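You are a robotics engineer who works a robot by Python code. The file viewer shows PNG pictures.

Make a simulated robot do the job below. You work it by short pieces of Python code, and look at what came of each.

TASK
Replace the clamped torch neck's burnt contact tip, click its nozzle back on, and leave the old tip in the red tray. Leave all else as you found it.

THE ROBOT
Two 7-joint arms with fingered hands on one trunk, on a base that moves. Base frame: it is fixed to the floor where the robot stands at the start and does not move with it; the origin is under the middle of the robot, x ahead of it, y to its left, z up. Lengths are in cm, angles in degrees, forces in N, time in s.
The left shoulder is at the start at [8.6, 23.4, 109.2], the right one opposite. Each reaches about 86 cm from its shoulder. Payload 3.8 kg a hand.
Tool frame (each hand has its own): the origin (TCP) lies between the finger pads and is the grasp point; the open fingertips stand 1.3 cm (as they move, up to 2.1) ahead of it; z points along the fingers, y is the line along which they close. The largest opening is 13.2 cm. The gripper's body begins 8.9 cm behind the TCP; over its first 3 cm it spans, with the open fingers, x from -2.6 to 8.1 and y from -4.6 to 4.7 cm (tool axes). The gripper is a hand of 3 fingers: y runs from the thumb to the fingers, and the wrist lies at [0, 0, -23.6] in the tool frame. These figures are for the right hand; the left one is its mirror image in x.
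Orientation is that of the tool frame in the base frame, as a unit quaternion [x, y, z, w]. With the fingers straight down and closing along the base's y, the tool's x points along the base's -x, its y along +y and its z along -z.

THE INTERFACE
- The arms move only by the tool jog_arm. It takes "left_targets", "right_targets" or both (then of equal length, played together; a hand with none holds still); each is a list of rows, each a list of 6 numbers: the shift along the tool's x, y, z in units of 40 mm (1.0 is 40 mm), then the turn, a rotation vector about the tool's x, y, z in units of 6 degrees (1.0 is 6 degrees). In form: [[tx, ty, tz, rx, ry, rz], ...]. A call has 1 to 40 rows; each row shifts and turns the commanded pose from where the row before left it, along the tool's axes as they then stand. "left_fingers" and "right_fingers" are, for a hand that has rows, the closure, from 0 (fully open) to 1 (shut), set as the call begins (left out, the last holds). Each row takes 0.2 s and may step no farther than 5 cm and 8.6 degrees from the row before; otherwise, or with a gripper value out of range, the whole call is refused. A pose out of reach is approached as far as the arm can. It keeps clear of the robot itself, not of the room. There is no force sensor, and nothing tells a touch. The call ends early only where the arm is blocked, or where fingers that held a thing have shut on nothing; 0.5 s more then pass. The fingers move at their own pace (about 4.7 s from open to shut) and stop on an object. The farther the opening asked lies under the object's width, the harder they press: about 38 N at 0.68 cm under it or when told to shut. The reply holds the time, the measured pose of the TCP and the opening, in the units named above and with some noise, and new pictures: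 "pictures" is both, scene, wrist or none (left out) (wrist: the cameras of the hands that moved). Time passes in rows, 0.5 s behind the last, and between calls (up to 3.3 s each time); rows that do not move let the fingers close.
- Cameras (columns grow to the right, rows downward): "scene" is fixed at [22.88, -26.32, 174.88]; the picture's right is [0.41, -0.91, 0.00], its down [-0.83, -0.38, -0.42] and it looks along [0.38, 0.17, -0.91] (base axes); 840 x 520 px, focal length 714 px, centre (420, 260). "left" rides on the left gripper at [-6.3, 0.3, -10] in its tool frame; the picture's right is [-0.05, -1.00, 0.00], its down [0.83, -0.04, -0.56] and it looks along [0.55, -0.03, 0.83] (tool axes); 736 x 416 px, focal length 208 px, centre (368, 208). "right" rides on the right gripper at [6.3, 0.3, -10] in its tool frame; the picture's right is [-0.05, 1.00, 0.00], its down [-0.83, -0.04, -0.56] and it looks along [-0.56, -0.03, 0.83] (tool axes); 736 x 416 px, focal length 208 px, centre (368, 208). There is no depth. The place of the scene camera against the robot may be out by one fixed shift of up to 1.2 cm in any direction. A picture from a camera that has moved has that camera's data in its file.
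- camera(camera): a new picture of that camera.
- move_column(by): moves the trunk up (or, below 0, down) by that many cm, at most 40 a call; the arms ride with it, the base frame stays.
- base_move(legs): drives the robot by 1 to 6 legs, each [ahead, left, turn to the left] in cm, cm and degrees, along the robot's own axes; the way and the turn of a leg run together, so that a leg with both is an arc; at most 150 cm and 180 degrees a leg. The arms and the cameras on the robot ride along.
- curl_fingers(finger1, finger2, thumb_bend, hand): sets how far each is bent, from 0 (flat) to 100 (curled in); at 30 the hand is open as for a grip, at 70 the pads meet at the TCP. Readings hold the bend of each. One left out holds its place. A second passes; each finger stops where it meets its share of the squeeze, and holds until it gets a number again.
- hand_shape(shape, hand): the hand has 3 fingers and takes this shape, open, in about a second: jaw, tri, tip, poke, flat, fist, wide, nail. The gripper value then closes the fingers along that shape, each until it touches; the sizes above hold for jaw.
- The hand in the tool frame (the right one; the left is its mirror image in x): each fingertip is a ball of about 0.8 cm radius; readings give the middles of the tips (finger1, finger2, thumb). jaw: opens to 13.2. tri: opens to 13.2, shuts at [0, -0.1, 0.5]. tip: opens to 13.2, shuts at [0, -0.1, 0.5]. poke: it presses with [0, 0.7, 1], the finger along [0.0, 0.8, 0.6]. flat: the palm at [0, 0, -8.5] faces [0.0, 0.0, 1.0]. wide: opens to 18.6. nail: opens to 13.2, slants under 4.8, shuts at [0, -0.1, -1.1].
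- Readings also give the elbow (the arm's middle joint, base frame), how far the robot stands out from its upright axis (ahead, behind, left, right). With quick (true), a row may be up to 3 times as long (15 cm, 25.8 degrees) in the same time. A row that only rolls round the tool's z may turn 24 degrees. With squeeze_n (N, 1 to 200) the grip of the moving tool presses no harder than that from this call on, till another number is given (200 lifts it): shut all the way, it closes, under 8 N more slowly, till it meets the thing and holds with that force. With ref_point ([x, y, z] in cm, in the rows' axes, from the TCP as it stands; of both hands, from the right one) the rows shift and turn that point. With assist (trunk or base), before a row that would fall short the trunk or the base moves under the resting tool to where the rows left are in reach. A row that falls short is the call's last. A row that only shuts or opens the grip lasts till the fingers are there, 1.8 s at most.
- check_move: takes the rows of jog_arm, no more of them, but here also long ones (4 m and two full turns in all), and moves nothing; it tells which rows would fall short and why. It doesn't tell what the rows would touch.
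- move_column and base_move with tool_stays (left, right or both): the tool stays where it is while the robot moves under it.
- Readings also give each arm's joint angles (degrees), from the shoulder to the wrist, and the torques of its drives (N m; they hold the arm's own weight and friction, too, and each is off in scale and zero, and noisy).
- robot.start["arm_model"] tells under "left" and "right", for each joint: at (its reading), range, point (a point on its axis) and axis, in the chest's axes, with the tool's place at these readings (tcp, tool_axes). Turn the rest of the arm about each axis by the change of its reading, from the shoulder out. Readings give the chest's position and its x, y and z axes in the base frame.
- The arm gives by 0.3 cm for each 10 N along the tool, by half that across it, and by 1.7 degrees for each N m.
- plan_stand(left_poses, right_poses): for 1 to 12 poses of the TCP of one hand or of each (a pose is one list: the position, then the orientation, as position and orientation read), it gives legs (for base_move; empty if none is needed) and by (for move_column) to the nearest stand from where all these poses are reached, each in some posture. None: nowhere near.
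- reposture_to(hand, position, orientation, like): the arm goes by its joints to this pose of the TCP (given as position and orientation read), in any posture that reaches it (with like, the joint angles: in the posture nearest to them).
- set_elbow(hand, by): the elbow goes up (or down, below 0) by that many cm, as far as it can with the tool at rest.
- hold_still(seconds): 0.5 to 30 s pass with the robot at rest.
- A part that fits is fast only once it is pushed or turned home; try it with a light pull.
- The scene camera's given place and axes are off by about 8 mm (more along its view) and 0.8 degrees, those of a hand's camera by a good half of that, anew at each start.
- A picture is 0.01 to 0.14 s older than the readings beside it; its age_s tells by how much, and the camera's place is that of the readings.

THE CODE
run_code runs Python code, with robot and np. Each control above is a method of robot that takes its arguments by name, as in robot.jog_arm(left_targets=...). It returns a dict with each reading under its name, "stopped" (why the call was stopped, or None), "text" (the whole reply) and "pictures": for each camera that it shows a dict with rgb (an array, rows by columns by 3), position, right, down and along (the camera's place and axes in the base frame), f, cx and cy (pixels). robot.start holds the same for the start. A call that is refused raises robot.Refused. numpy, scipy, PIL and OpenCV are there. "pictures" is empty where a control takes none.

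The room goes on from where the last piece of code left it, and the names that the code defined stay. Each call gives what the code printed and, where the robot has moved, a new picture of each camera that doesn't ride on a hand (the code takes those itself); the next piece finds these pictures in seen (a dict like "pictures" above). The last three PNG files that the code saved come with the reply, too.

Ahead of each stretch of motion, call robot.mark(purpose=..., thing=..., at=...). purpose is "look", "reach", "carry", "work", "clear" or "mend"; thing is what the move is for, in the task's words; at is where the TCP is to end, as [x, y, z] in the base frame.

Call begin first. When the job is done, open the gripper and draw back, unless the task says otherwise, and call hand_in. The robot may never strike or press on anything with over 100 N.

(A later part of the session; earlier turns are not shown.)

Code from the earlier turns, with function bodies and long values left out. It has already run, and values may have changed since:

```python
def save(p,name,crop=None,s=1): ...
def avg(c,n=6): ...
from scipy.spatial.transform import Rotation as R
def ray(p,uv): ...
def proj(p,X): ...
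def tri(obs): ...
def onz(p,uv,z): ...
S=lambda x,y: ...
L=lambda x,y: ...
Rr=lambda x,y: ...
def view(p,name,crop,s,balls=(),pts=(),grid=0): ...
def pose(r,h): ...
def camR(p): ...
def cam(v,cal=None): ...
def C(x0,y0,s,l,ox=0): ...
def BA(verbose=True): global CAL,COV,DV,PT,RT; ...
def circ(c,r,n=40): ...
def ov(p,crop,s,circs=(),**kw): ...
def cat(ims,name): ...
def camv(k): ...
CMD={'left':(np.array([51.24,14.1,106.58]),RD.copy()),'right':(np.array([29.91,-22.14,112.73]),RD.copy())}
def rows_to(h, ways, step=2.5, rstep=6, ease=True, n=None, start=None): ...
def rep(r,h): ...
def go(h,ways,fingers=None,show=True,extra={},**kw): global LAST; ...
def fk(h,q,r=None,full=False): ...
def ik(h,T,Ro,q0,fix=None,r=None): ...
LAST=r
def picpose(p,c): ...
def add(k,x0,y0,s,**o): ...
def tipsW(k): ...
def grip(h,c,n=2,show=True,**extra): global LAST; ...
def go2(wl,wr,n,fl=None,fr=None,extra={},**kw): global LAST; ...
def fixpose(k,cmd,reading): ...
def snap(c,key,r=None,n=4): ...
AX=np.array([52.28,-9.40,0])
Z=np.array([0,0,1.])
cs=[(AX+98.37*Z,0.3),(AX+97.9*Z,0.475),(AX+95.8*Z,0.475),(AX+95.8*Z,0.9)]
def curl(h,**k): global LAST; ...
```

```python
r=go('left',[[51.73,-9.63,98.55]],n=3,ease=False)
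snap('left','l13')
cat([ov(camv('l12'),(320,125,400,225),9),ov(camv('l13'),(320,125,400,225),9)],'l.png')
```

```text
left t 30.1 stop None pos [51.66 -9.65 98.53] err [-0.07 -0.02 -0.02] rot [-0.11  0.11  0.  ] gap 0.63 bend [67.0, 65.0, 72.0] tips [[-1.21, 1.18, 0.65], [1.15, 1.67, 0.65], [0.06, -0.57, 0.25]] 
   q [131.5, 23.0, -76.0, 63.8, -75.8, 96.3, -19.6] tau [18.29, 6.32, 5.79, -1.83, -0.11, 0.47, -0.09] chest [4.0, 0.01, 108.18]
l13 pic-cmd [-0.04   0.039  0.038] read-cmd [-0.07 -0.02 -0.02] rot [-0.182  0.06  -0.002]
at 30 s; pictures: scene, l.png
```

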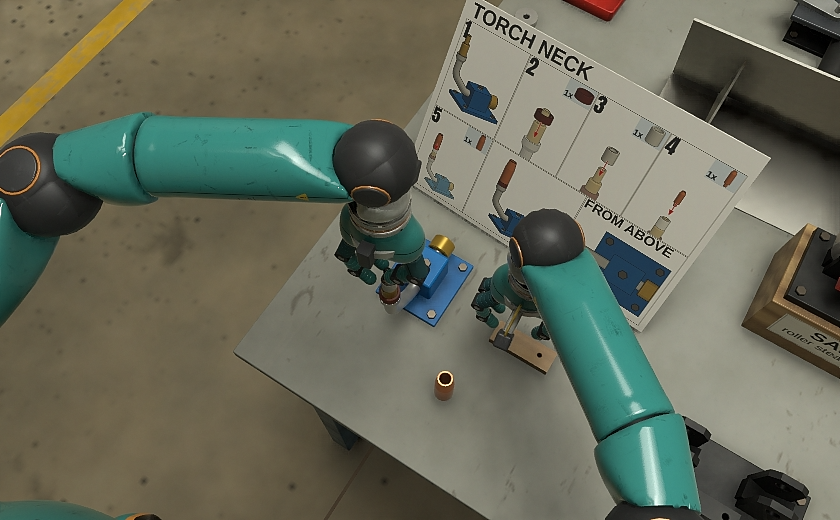

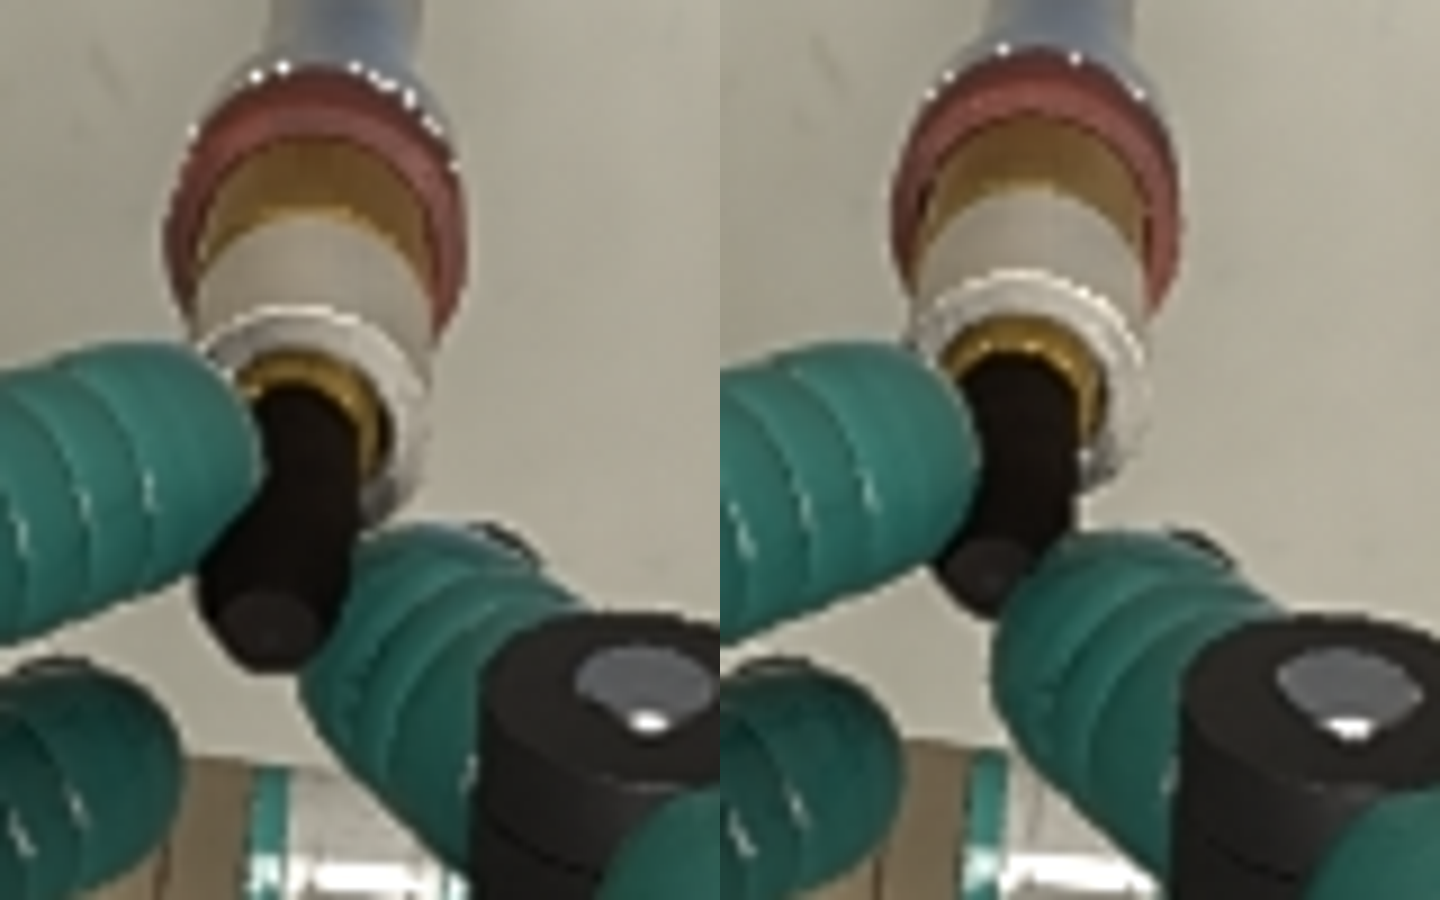

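```python
robot.mark(purpose='mend',thing='burnt contact tip',at=[51.72,-9.55,97.1])
r=curl('left',finger1=65,thumb_bend=66)
r=go('left',[[51.72,-9.55,97.1]],n=3,extra=dict(squeeze_n=38))
snap('left','l14')
r=curl('left',finger1=74,thumb_bend=72)
snap('left','l15');snap('scene','s15')
cat([ov(camv('l14'),(320,125,400,225),9),ov(camv('l15'),(320,125,400,225),9)],'l.png')
ov(camv('s15'),(340,220,440,320),8,balls=tipsW('l15')).save('s.png')
```

```text
left t 30.9 stop None pos [51.73 -9.64 98.62] err [ 0.   -0.01  0.07] rot [-0.11  0.11  0.  ] gap 1.88 bend [65.0, 65.0, 65.0] tips [[-1.22, 1.64, 0.59], [1.15, 1.67, 0.65], [0.0, -1.57, 0.37]] 
   q [131.5, 23.1, -76.0, 63.8, -75.8, 96.4, -19.6] tau [16.35, 4.44, 5.27, -1.31, 0.02, -0.04, 0.02] chest [4.0, 0.03, 108.18]
left t 31.8 stop None pos [51.82 -9.5  97.08] err [ 0.1   0.05 -0.02] rot [-0.11  0.11  0.  ] gap 1.89 bend [65.0, 65.0, 66.0] tips [[-1.22, 1.64, 0.59], [1.15, 1.67, 0.65], [0.0, -1.57, 0.37]] 
   q [130.2, 23.2, -76.6, 65.2, -76.5, 95.1, -19.0] tau [16.82, 4.49, 5.47, -0.69, 0.01, -0.02, 0.12] chest [4.0, 0.03, 108.17]
l14 pic-cmd [-0.014 -0.06   0.107] read-cmd [ 0.1   0.05 -0.02] rot [-0.166 -0.036 -0.086]
left t 33.0 stop None pos [51.62 -9.68 96.99] err [-0.1  -0.13 -0.11] rot [-0.11  0.11  0.  ] gap 0.54 bend [69.0, 65.0, 71.0] tips [[-1.21, 1.09, 0.33], [1.15, 1.67, 0.65], [0.01, -0.56, 0.34]] 
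   q [130.2, 23.3, -76.5, 65.5, -76.5, 95.0, -18.9] tau [16.51, 5.29, 4.82, -1.67, -0.31, 0.59, 0.01] chest [4.0, -0.01, 108.17]
l15 pic-cmd [-0.116 -0.056  0.125] read-cmd [-0.1  -0.13 -0.11] rot [-0.119  0.035 -0.047]
at 33 s; pictures: scene, l.png, s.png
```

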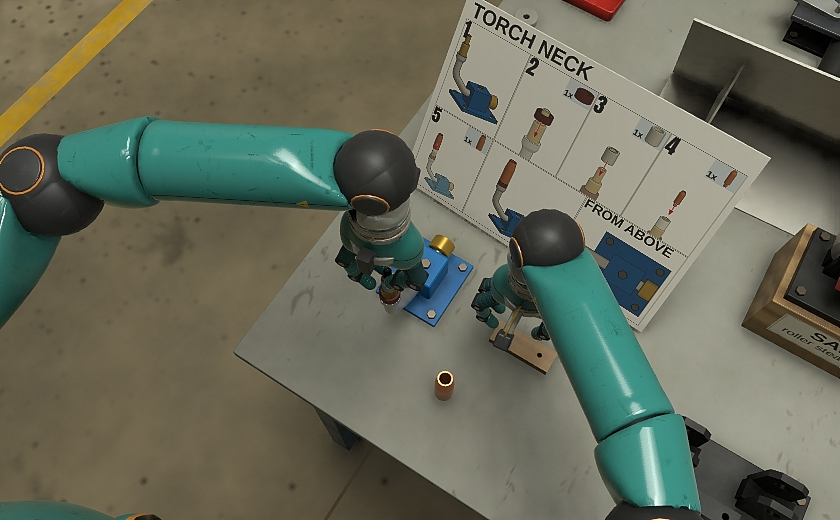

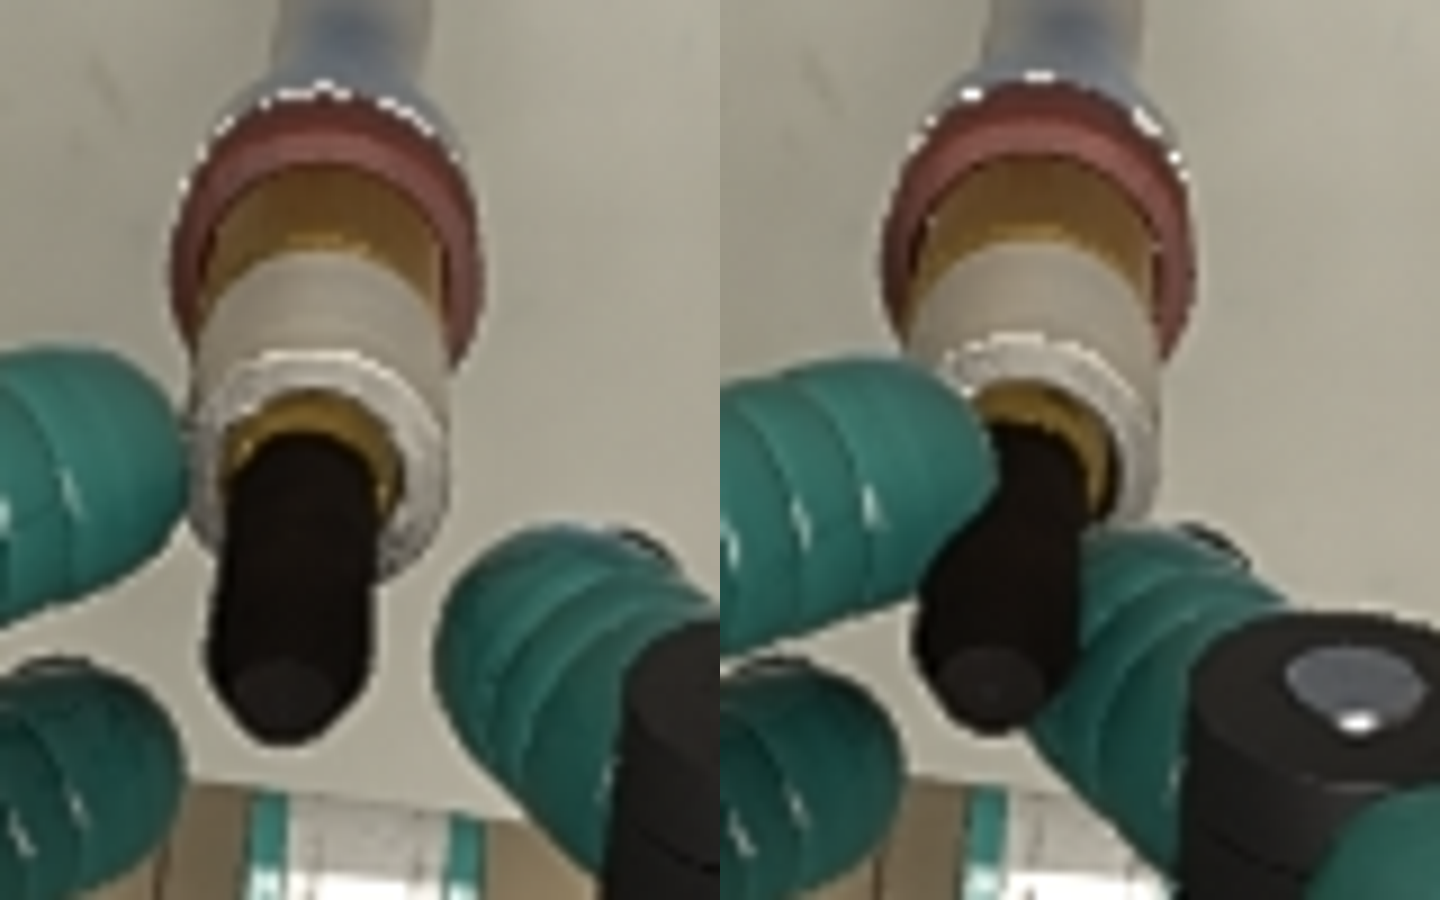

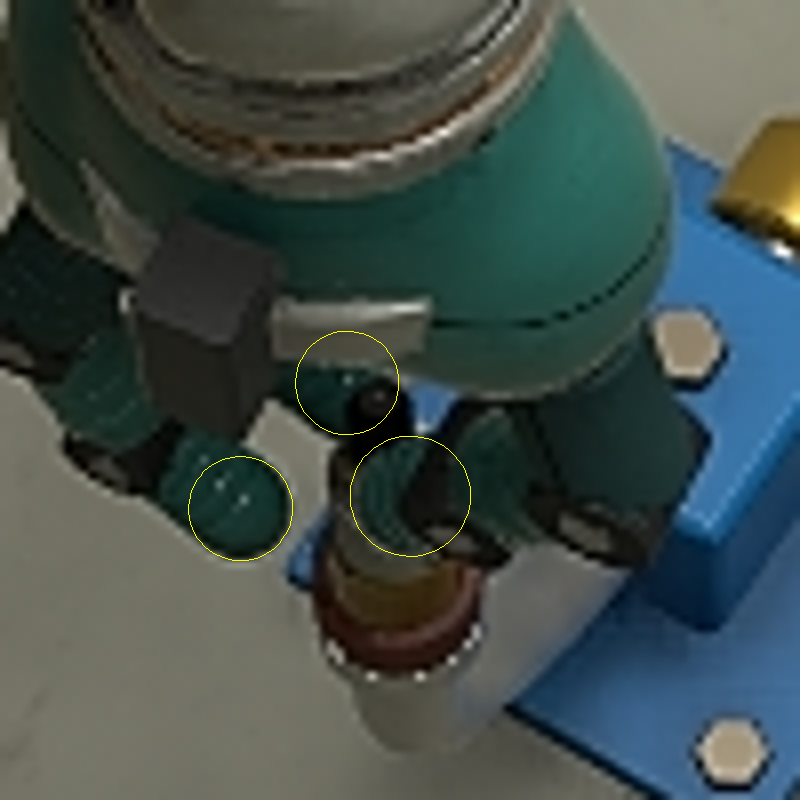

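```python
robot.mark(purpose='work',thing='burnt contact tip',at=[51.65,-9.67,100])
r=go('left',[[51.65,-9.67,97.2],[51.65,-9.67,97.95]],n=4,ease=False)
snap('left','l16')
cat([ov(camv('l15'),(320,125,400,225),9),ov(camv('l16'),(320,125,400,225),9)],'l.png')
```

```text
left t 34.1 stop None pos [51.51 -9.72 97.37] err [-0.14 -0.05 -0.58] rot [0.   0.34 0.  ] gap 0.6 bend [68.0, 65.0, 72.0] tips [[-1.23, 1.14, 0.55], [1.15, 1.67, 0.65], [-0.09, -0.51, 0.34]] 
   q [130.5, 23.0, -76.4, 64.9, -76.2, 95.5, -19.0] tau [23.03, 7.7, 9.55, -3.05, -0.4, 0.18, 0.0] chest [4.02, 0.03, 108.12]
l16 pic-cmd [-0.135 -0.048 -0.472] read-cmd [-0.14 -0.05 -0.58] rot [ 0.025  0.253 -0.069]
at 34 s; pictures: scene, l.png
```

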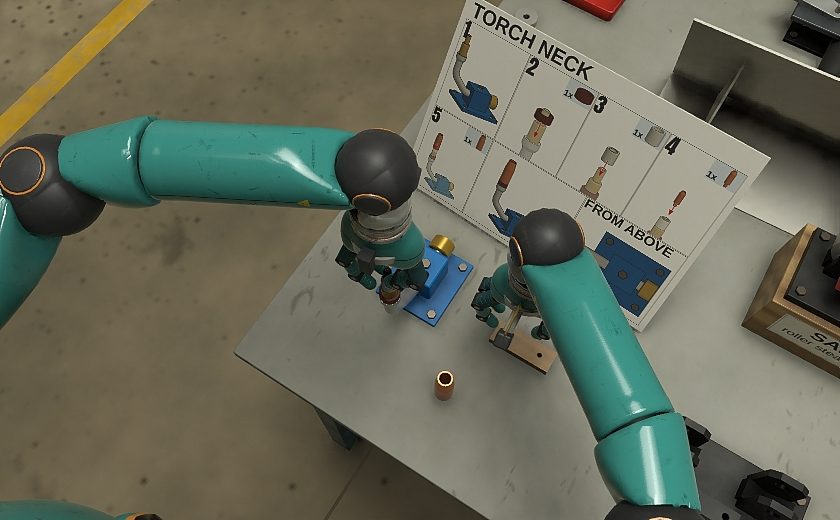

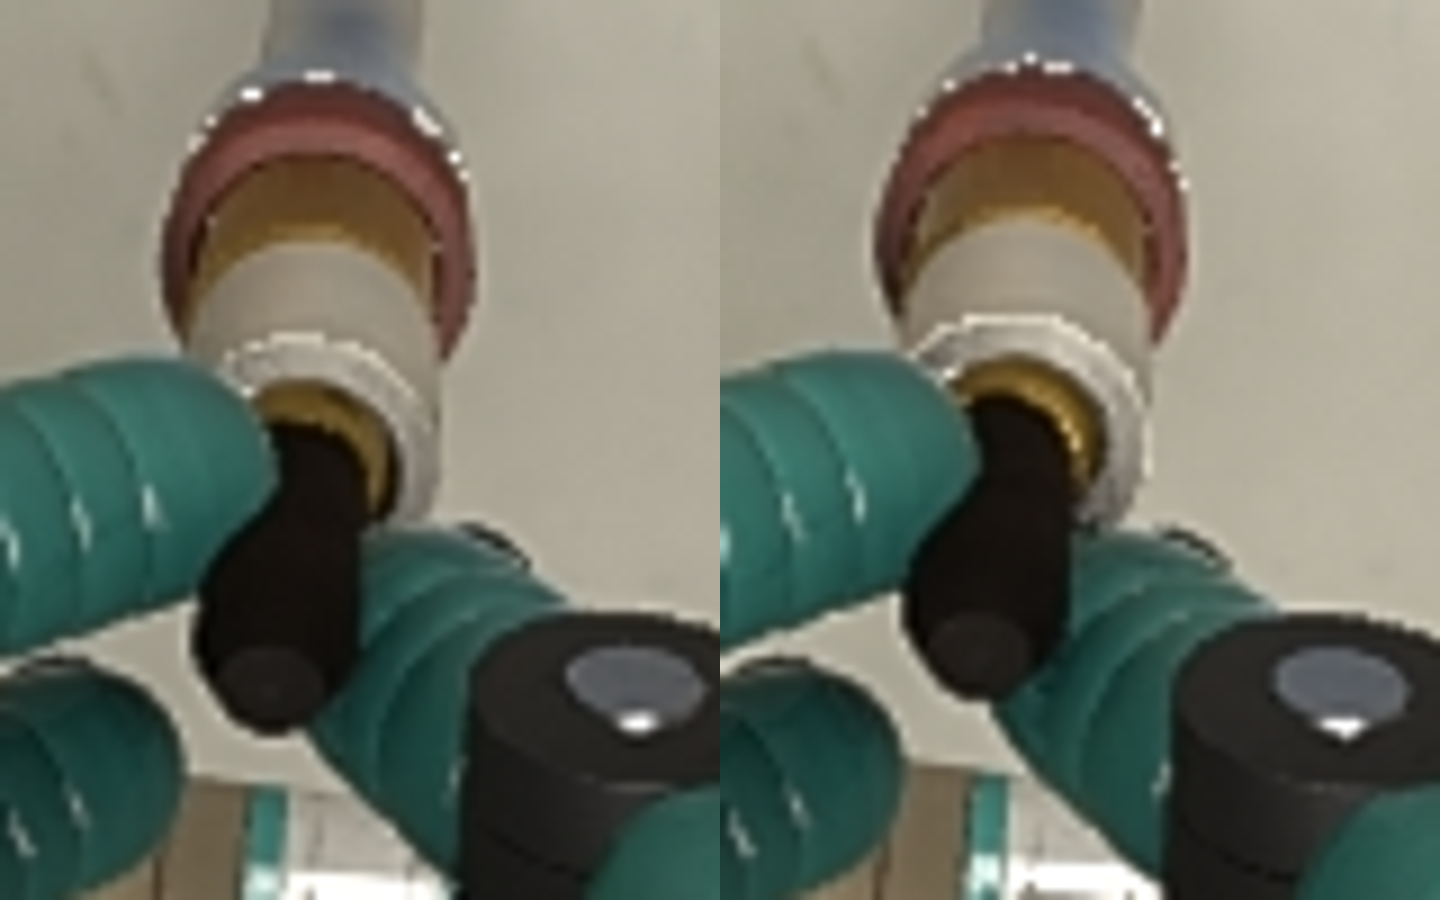

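```python
def turn_ways(h,ang,axis,dz=0,n=None,shift=(0,0,0),start=None):
    T0,R0=start or CMD[h];n=n or int(np.ceil(abs(ang)/3));w=[]
    for i in range(1,n+1):
        a=i/n;Q=R.from_euler('z',ang*a,degrees=True).as_matrix();s=np.array(shift)*min(1,a*4)
        c=np.array([axis[0],axis[1],T0[2]]);w.append((c+Q@(T0+s-c)+Z*dz*a,Q@R0))
    return w
w=turn_ways('left',90,AX,shift=(0.05,-0.02,-0.33))
print(robot.check_move(left_targets=rows_to('left',w,rstep=8)[0])['text'])
robot.mark(purpose='work',thing='burnt contact tip',at=[float(x) for x in w[-1][0]])
r=go('left',w,rstep=8)
snap('left','l17');snap('scene','s17')
cat([ov(camv('l16'),(320,125,400,225),9),ov(camv('l17'),(320,125,400,225),9)],'l.png')
ov(camv('s17'),(340,220,440,320),8,balls=tipsW('l17')).save('s.png')
```

```text
every row is in reach
left fingertips at the last pose, as now bent (base frame): [[51.3, -8.8, 97.1], [50.8, -11.2, 97.0], [53.0, -10.0, 97.3]]
left t 37.6 stop None pos [52.59 -9.77 97.54] err [ 0.02  0.21 -0.08] rot [0.41 0.24 0.32] gap 0.44 bend [70.0, 65.0, 69.0] tips [[-1.18, 0.76, 0.38], [1.15, 1.67, 0.65], [0.04, -0.86, 0.26]] 
   q [134.1, 22.1, -83.6, 60.9, -70.5, 92.1, 67.6] tau [19.13, 2.94, 6.85, -2.08, 0.59, -1.4, 0.08] chest [3.95, 0.06, 108.27]
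l17 pic-cmd [0.034 0.27  0.074] read-cmd [ 0.02  0.21 -0.08] rot [0.509 0.15  0.185]
at 38 s; pictures: scene, l.png, s.png
```

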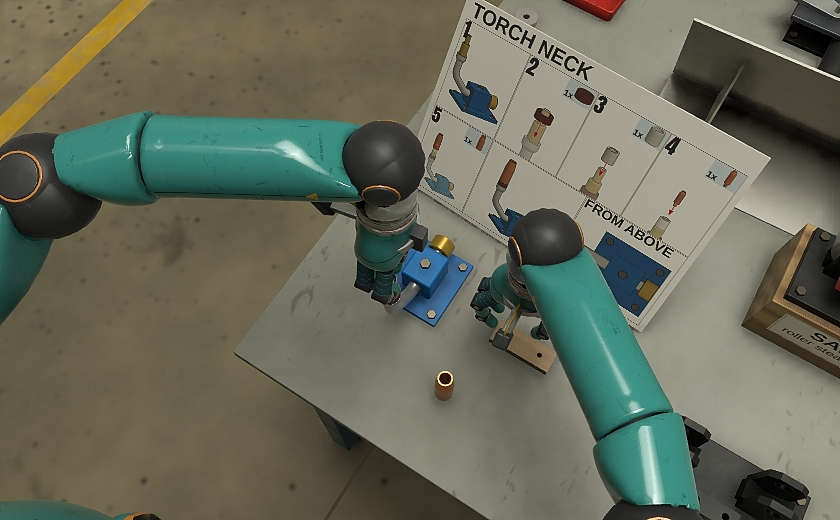

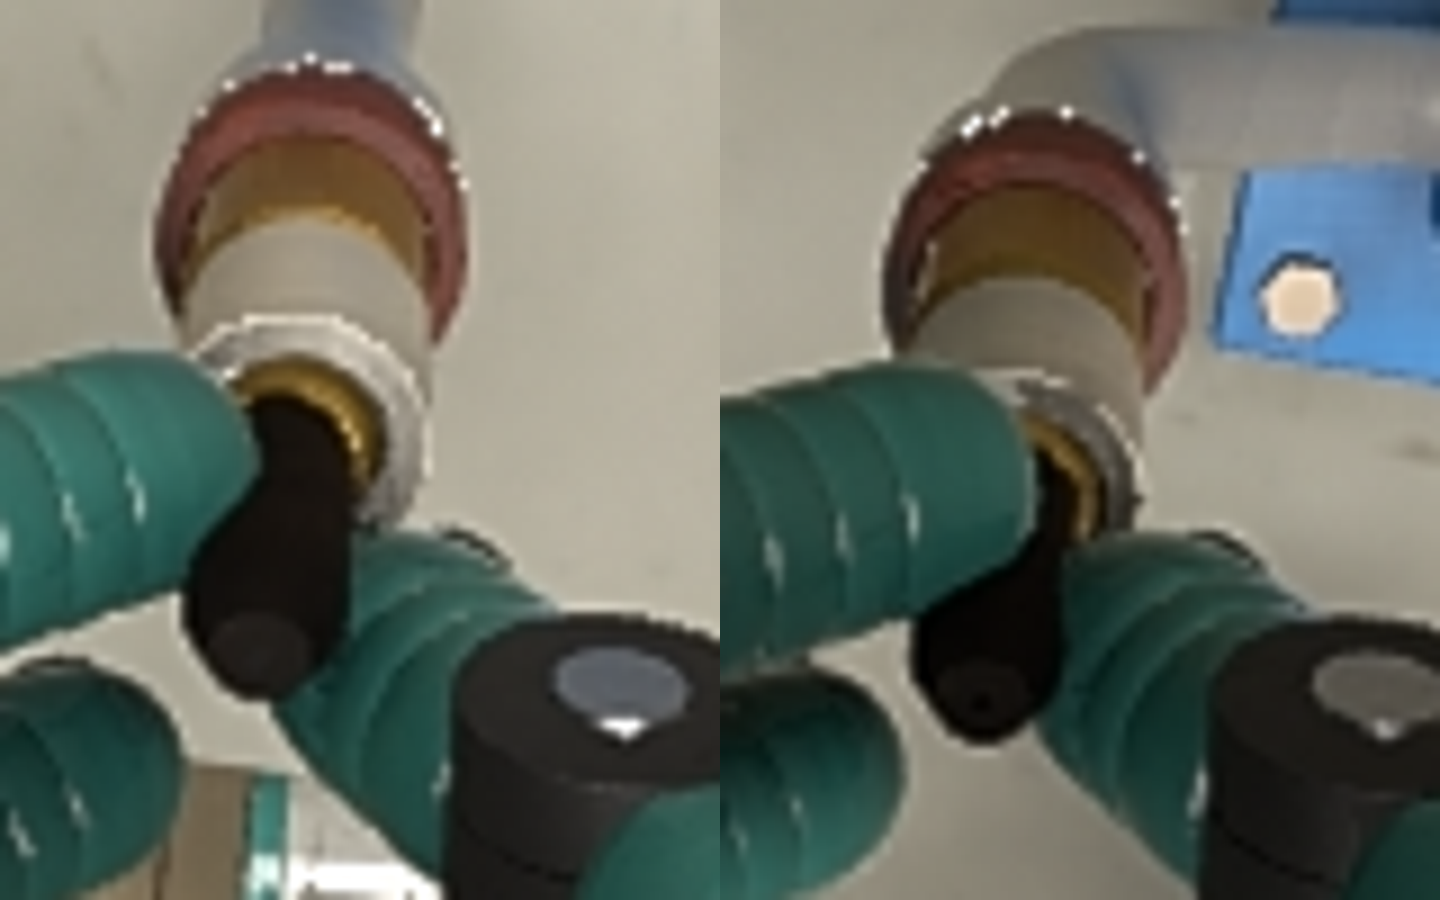

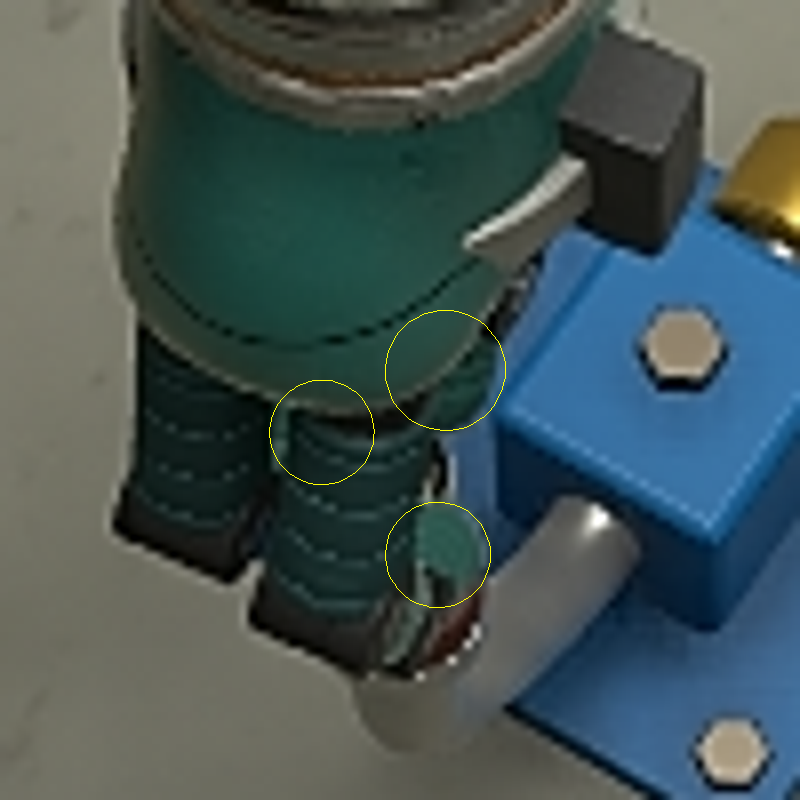

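```python
taus=[LAST['left_joint torques']]
for i in range(3):
    r=robot.hold_still(seconds=0.5);LAST=r;rep(r,'left');taus.append(r['left_joint torques'])
snap('left','l18')
def wrench(h,r,dtau,pt=None):
    T,Ro,ps,ax=fk(h,r[h+'_joint angles'],r,full=True)
    T=T if pt is None else pt
    J=np.array([np.r_[np.cross(a,(T-p)/100),a] for p,a in zip(ps,ax)])
    w=1/np.array([.5,.5,.4,.4,.07,.07,.05])
    J4=J[:,[0,1,2,5]]
    return np.linalg.lstsq(J4*w[:,None],-np.array(dtau)*w,rcond=None)[0]  # force on the hand (N), moment about z
t0=np.array([16.7,5.0,5.24,-1.15,-0.02,0,0.04])
print(np.mean(taus,0),wrench('left',r,np.mean(taus,0)-t0,AX+97*Z))
print(wrench('left',r,np.array([23.03, 7.7, 9.55, -3.05, -0.4, 0.18, 0.0])-t0,AX+97*Z))
print(wrench('left',r,np.array([19.8, 6.05, 6.67, -2.32, -0.19, 0.31, 0.01])-t0,AX+97*Z))
def gam(p,g=0.5):
    q=dict(p);q['rgb']=255*(np.clip(p['rgb'],0,255)/255)**g;return q
cat([ov(gam(camv(k)),(330,150,385,220),9) for k in('l14','l17','l18')],'l.png')
```

```text
left t 38.1 stop None pos [52.7  -9.67 97.54] err [ 0.13  0.31 -0.08] rot [ 0.24 -0.08  0.32] gap 0.48 bend [70.0, 65.0, 70.0] tips [[-1.18, 0.76, 0.38], [1.15, 1.67, 0.65], [-0.01, -0.8, 0.35]] 
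   q [134.2, 22.1, -83.6, 61.0, -70.5, 92.1, 67.7] tau [18.08, 3.45, 6.56, -1.72, 0.61, -1.39, 0.1] chest [3.94, 0.06, 108.27]
left t 38.6 stop None pos [52.64 -9.71 97.57] err [ 0.07  0.27 -0.05] rot [ 0.32 -0.    0.16] gap 0.46 bend [70.0, 65.0, 70.0] tips [[-1.22, 0.94, 0.37], [1.15, 1.67, 0.65], [-0.04, -0.66, 0.44]] 
   q [134.2, 22.1, -83.6, 60.8, -70.5, 92.1, 67.6] tau [18.26, 2.46, 7.09, -1.81, 0.93, -1.18, 0.05] chest [3.95, 0.06, 108.27]
left t 39.1 stop None pos [52.64 -9.71 97.57] err [ 0.07  0.27 -0.05] rot [ 0.32 -0.    0.16] gap 0.46 bend [70.0, 65.0, 70.0] tips [[-1.22, 0.94, 0.37], [1.15, 1.67, 0.65], [-0.04, -0.66, 0.44]] 
   q [134.2, 22.1, -83.6, 60.8, -70.5, 92.1, 67.6] tau [18.78, 2.87, 6.95, -1.5, 0.94, -1.26, 0.09] chest [3.95, 0.06, 108.27]
l18 pic-cmd [-0.07   0.318  0.086] read-cmd [ 0.07  0.27 -0.05] rot [ 0.494 -0.015  0.256]
[18.562  2.93   6.862 -1.777  0.767 -1.307  0.08 ] [ 0.719  6.188 -1.916 -0.026]
[ -1.291  -0.797 -14.412   0.04 ]
[-0.247 -1.225 -6.573  0.025]
at 39 s; pictures: scene, l.png
```

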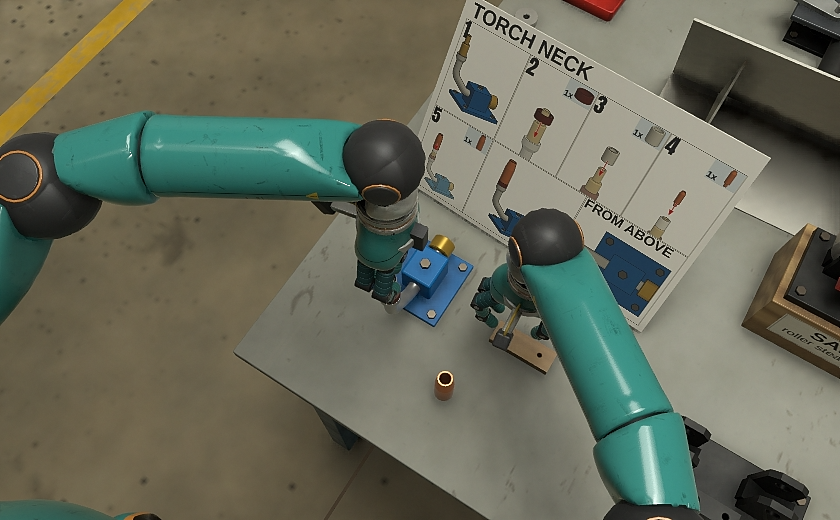

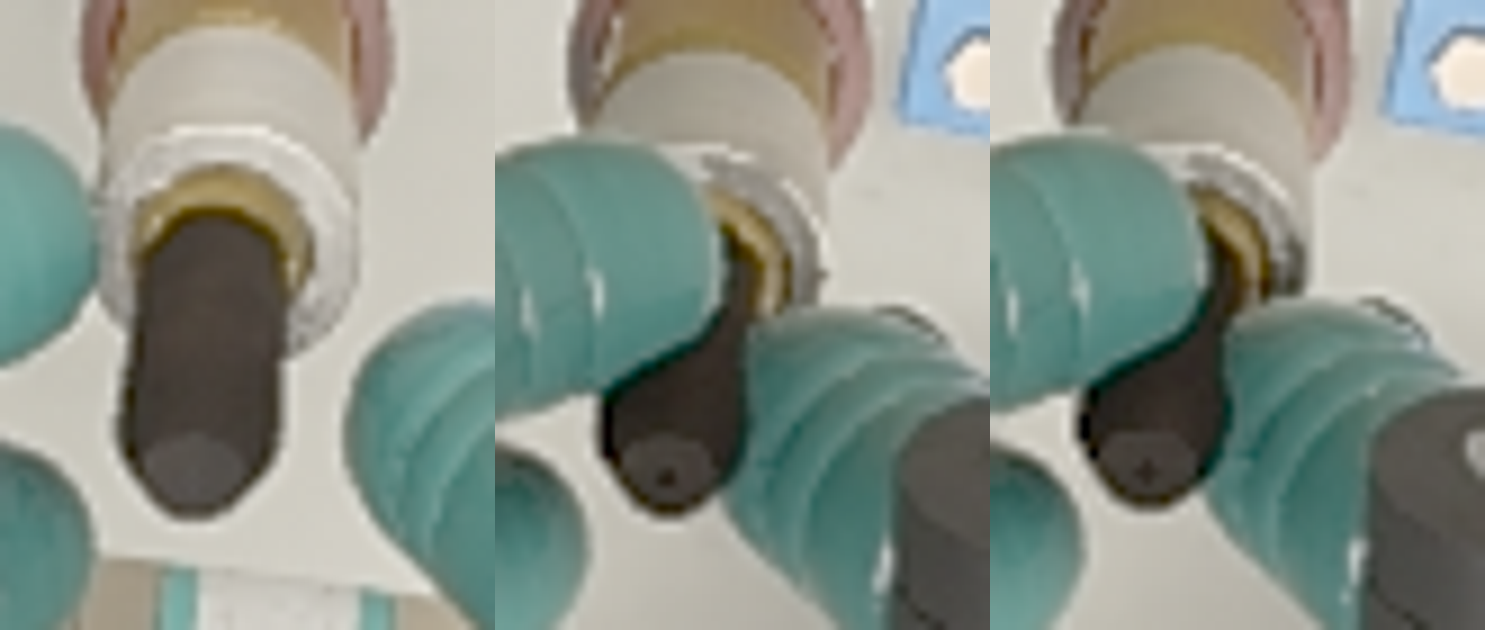

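```python
cs=[(AX+98.3*Z,0.29),(AX+97.8*Z,0.475),(AX+95.6*Z,0.475),(AX+95.35*Z,0.92),(AX+93.55*Z,0.92),(AX+91.55*Z,1.35)]
cat([ov(gam(camv(k),0.7),(332,130,382,215),10,cs) for k in('l14','l16','l18')],'l.png')
cat([ov(gam(camv(k),0.7),(332,130,382,215),10) for k in('l14','l16','l18')],'l2.png')
view(camv('r0'),'r.png',(0,245,120,390),8)
```

```text
at 39 s; pictures: l.png, l2.png, r.png
```

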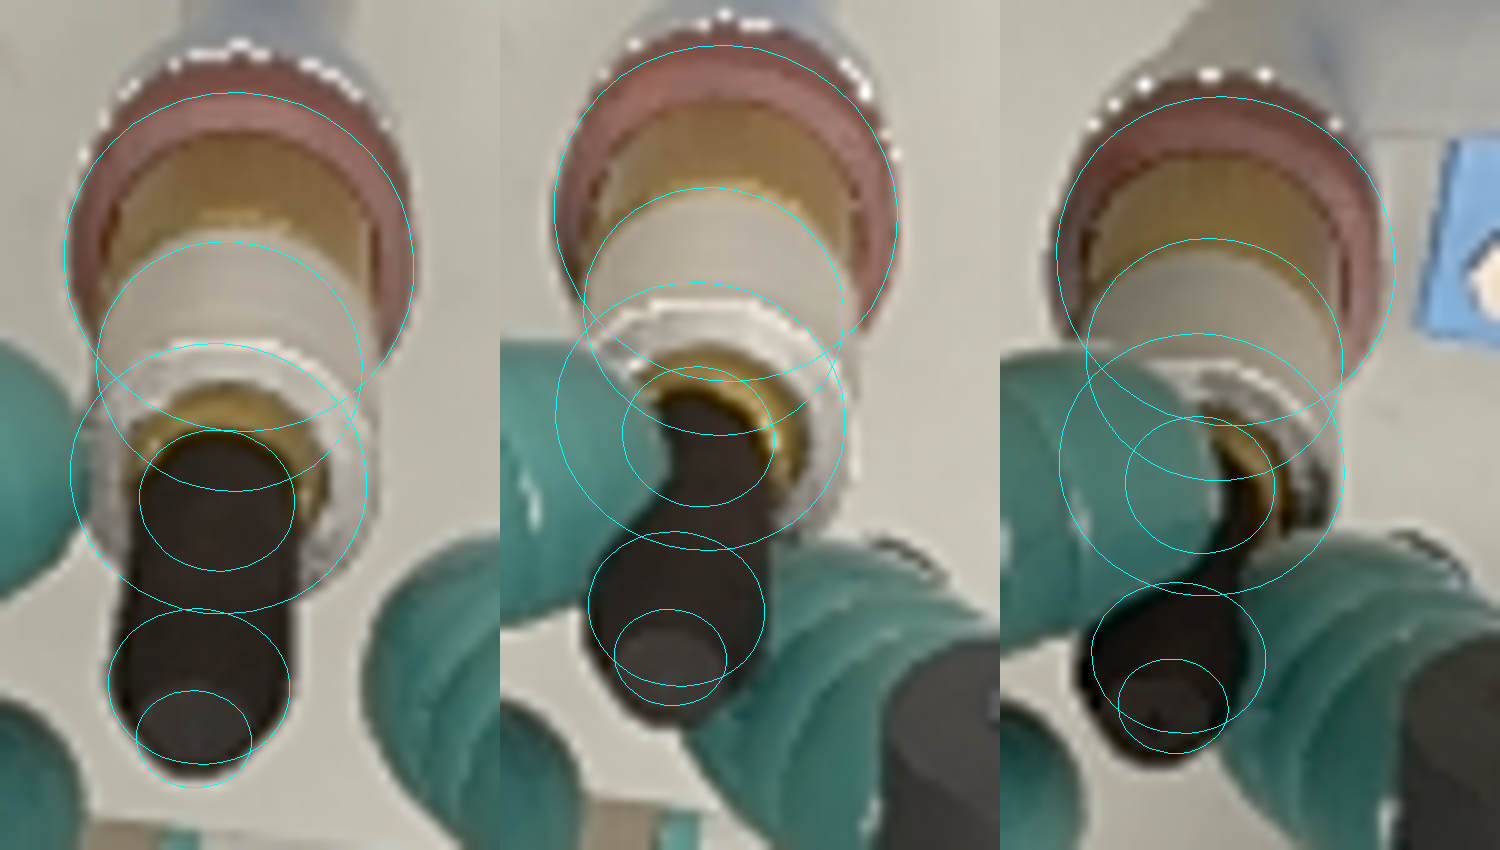

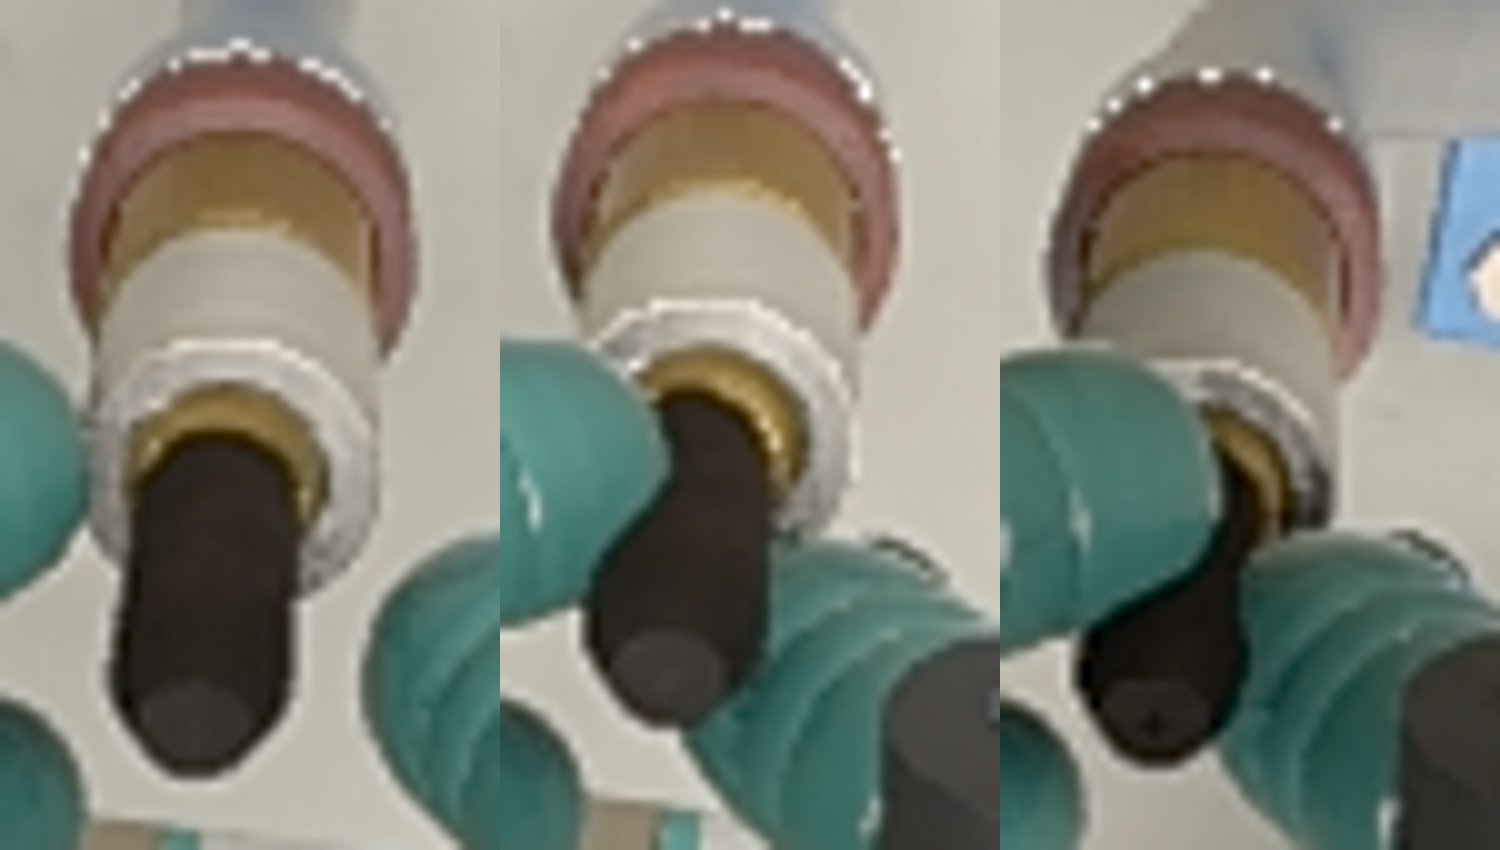

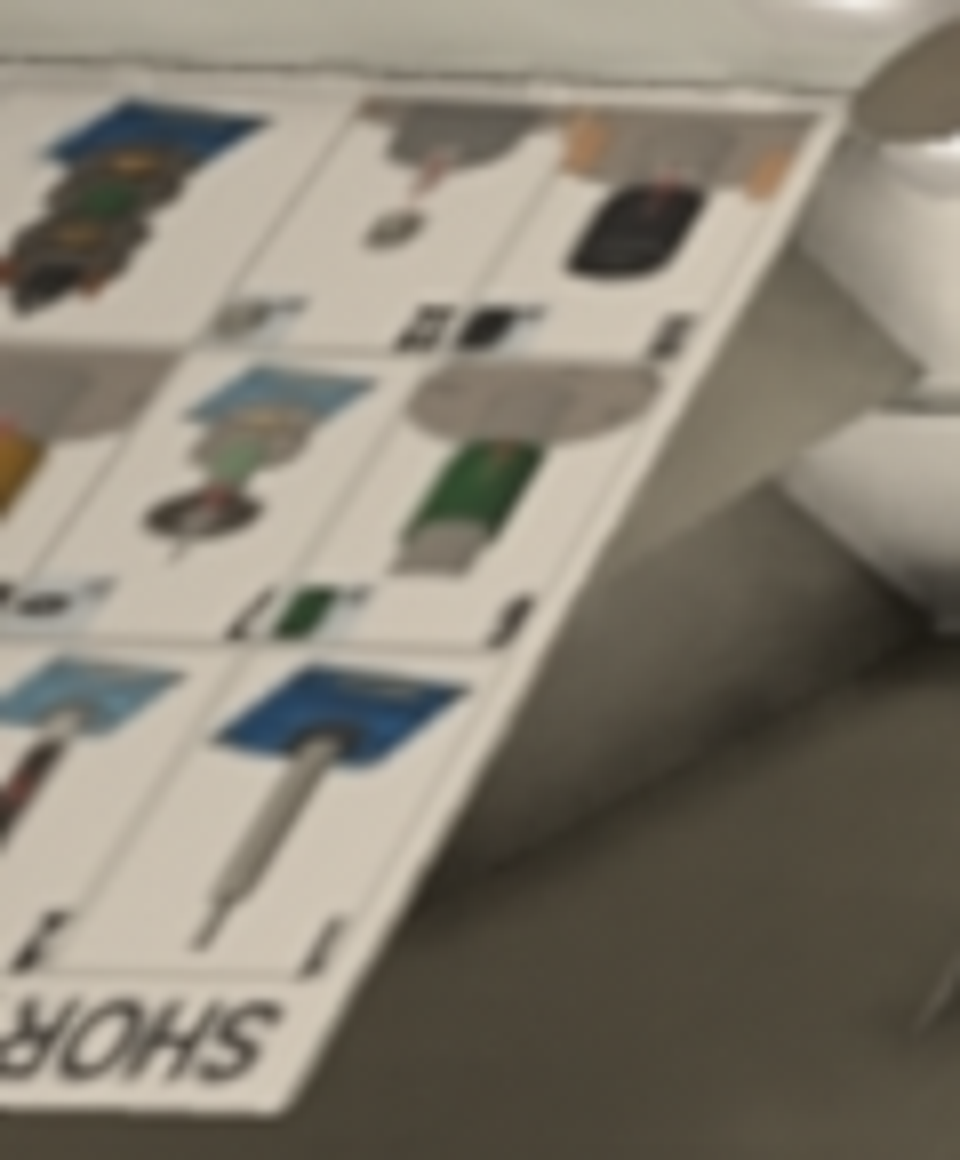

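```python
def roll(h,ang,p,dz=0,maxdeg=20,show=True,extra={}):
    # ang about base z (anticlockwise from above), about the tool-frame point p; dz up
    global LAST
    n=max(2,int(np.ceil(abs(ang)/maxdeg))+1);w=np.ones(n);w[0]=w[-1]=0.5;w/=w.sum()
    rows=[[0,0,float(-dz*a/4),0,0,float(-ang*a/6)] for a in w]
    r=robot.jog_arm(**{h+'_targets':rows},ref_point=[float(x) for x in p],**extra)
    T,Rm=CMD[h];Rn=Rm@R.from_euler('z',-ang,degrees=True).as_matrix();p=np.array(p,float)
    CMD[h]=(T+Rm@p-Rn@p+Z*dz,Rn);LAST=r
    if show or r['stopped']: rep(r,h)
    return r
def at(h,axis,p,z,Rm=None):
    Rm=CMD[h][1] if Rm is None else Rm
    T=np.array([axis[0],axis[1],0])-Rm@np.array([p[0],p[1],0]);T[2]=z;return T
PL=np.array([-0.63,0.03,0]);AXL=np.array([52.32,-9.44,0])
r=curl('left',finger1=65,thumb_bend=65)
r=go('left',[at('left',AXL,PL,97.15)],n=2)
snap('left','l19')
r=roll('left',-225,PL)
snap('left','l20');snap('scene','s20')
cat([ov(gam(camv(k),0.7),(332,130,382,215),10) for k in('l14','l19','l20')],'l.png')
```

```text
left t 40.1 stop None pos [ 52.48 -10.05  97.55] err [-0.09 -0.07 -0.07] rot [0.24 0.08 0.  ] gap 2.21 bend [65.0, 65.0, 64.0] tips [[-1.2, 1.69, 0.52], [1.15, 1.67, 0.65], [-0.06, -1.87, 0.35]] 
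   q [134.2, 21.9, -83.5, 60.8, -70.4, 92.0, 67.5] tau [17.21, 5.83, 4.78, -1.91, -0.03, 0.06, 0.02] chest [3.82, -0.01, 108.34]
left t 40.9 stop None pos [ 52.25 -10.12  97.26] err [-0.1  -0.05  0.11] rot [ 0.24 -0.08  0.  ] gap 2.11 bend [65.0, 65.0, 64.0] tips [[-1.2, 1.69, 0.52], [1.15, 1.67, 0.65], [-0.06, -1.87, 0.35]] 
   q [133.9, 22.0, -83.6, 61.6, -70.6, 91.5, 68.1] tau [16.45, 5.49, 5.26, -1.84, 0.08, -0.08, 0.13] chest [3.82, 0.0, 108.34]
l19 pic-cmd [-0.145 -0.091  0.129] read-cmd [-0.1  -0.05  0.11] rot [0.282 0.091 0.004]
Traceback (most recent call last):
  File "code34", line 19, in <module>
    r=roll('left',-225,PL)
  File "code34", line 7, in roll
    r=robot.jog_arm(**{h+'_targets':rows},ref_point=[float(x) for x in p],**extra)
Refused: row 2 steps farther than a row can; nothing moved
at 41 s; pictures: scene
```

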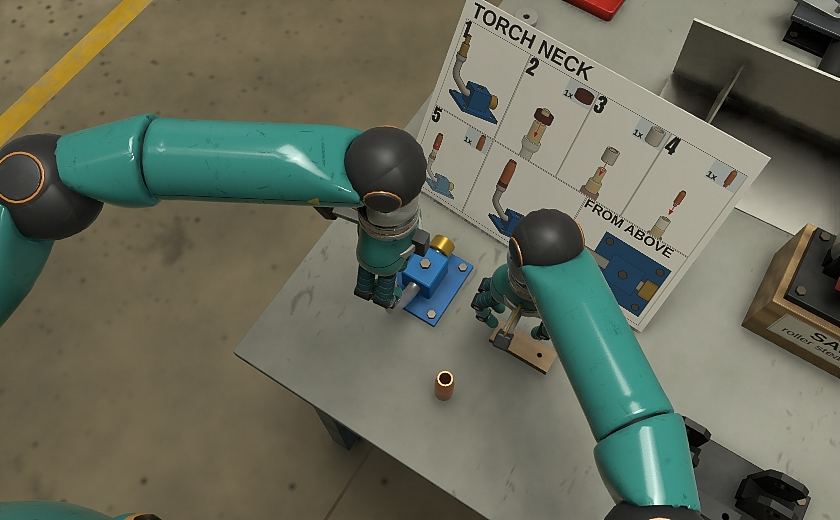

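```python
cat([ov(gam(camv(k),0.6),(335,150,375,212),18) for k in('l14','l19')],'l.png')
```

```text
at 41 s; pictures: l.png
```

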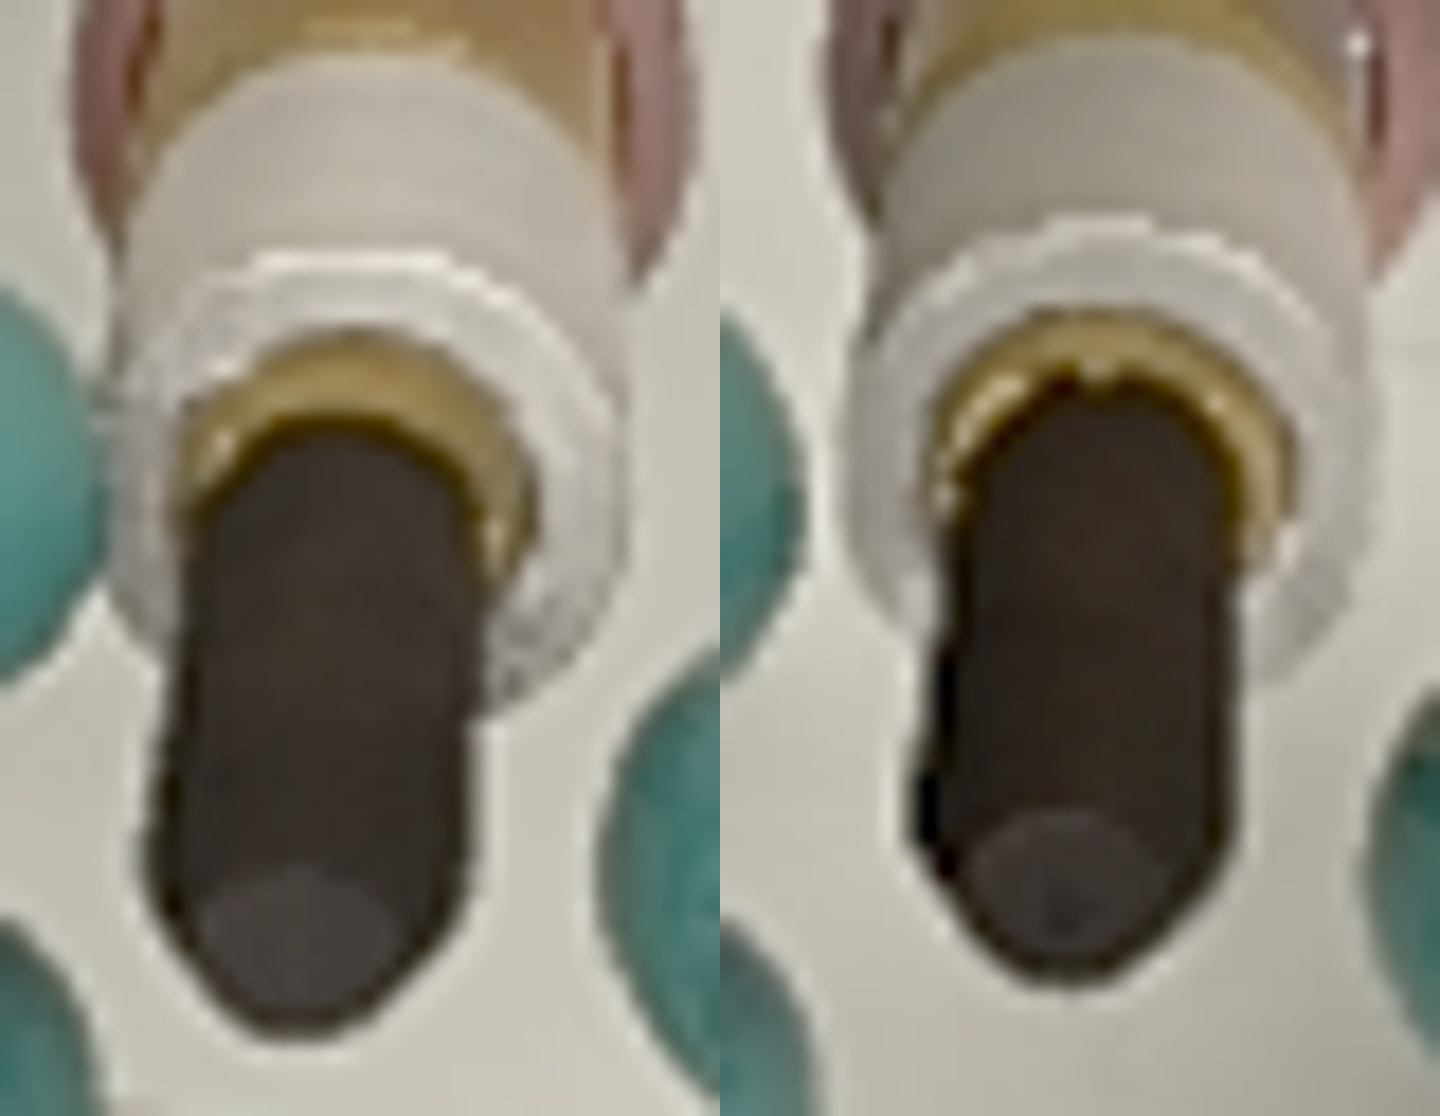

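```python
r=roll('left',-225,PL,maxdeg=15,extra=dict(quick=True))
snap('left','l20');snap('scene','s20')
cat([ov(gam(camv(k),0.7),(332,130,382,215),10) for k in('l14','l19','l20')],'l.png')
cat([ov(gam(camv(k),0.7),(368,258,408,318),12) for k in('s6','s10','s20')],'s.png')
```

```text
left t 44.4 stop None pos [52.55 -9.15 97.2 ] err [-0.194 -0.177  0.05 ] rot [0.23 0.34 0.03] gap 2.11 bend [65.0, 65.0, 64.0] tips [[-1.2, 1.69, 0.52], [1.15, 1.67, 0.65], [-0.06, -1.87, 0.35]] 
   q [126.4, 21.9, -69.9, 62.8, -82.9, 99.6, -155.5] tau [17.24, 4.47, 5.23, -0.87, 0.01, -0.04, 0.03] chest [3.81, 0.0, 108.34]
l20 pic-cmd [-0.057 -0.161  0.027] read-cmd [-0.194 -0.177  0.05 ] rot [ 0.087  0.282 -0.048]
at 44 s; pictures: scene, l.png, s.png
```

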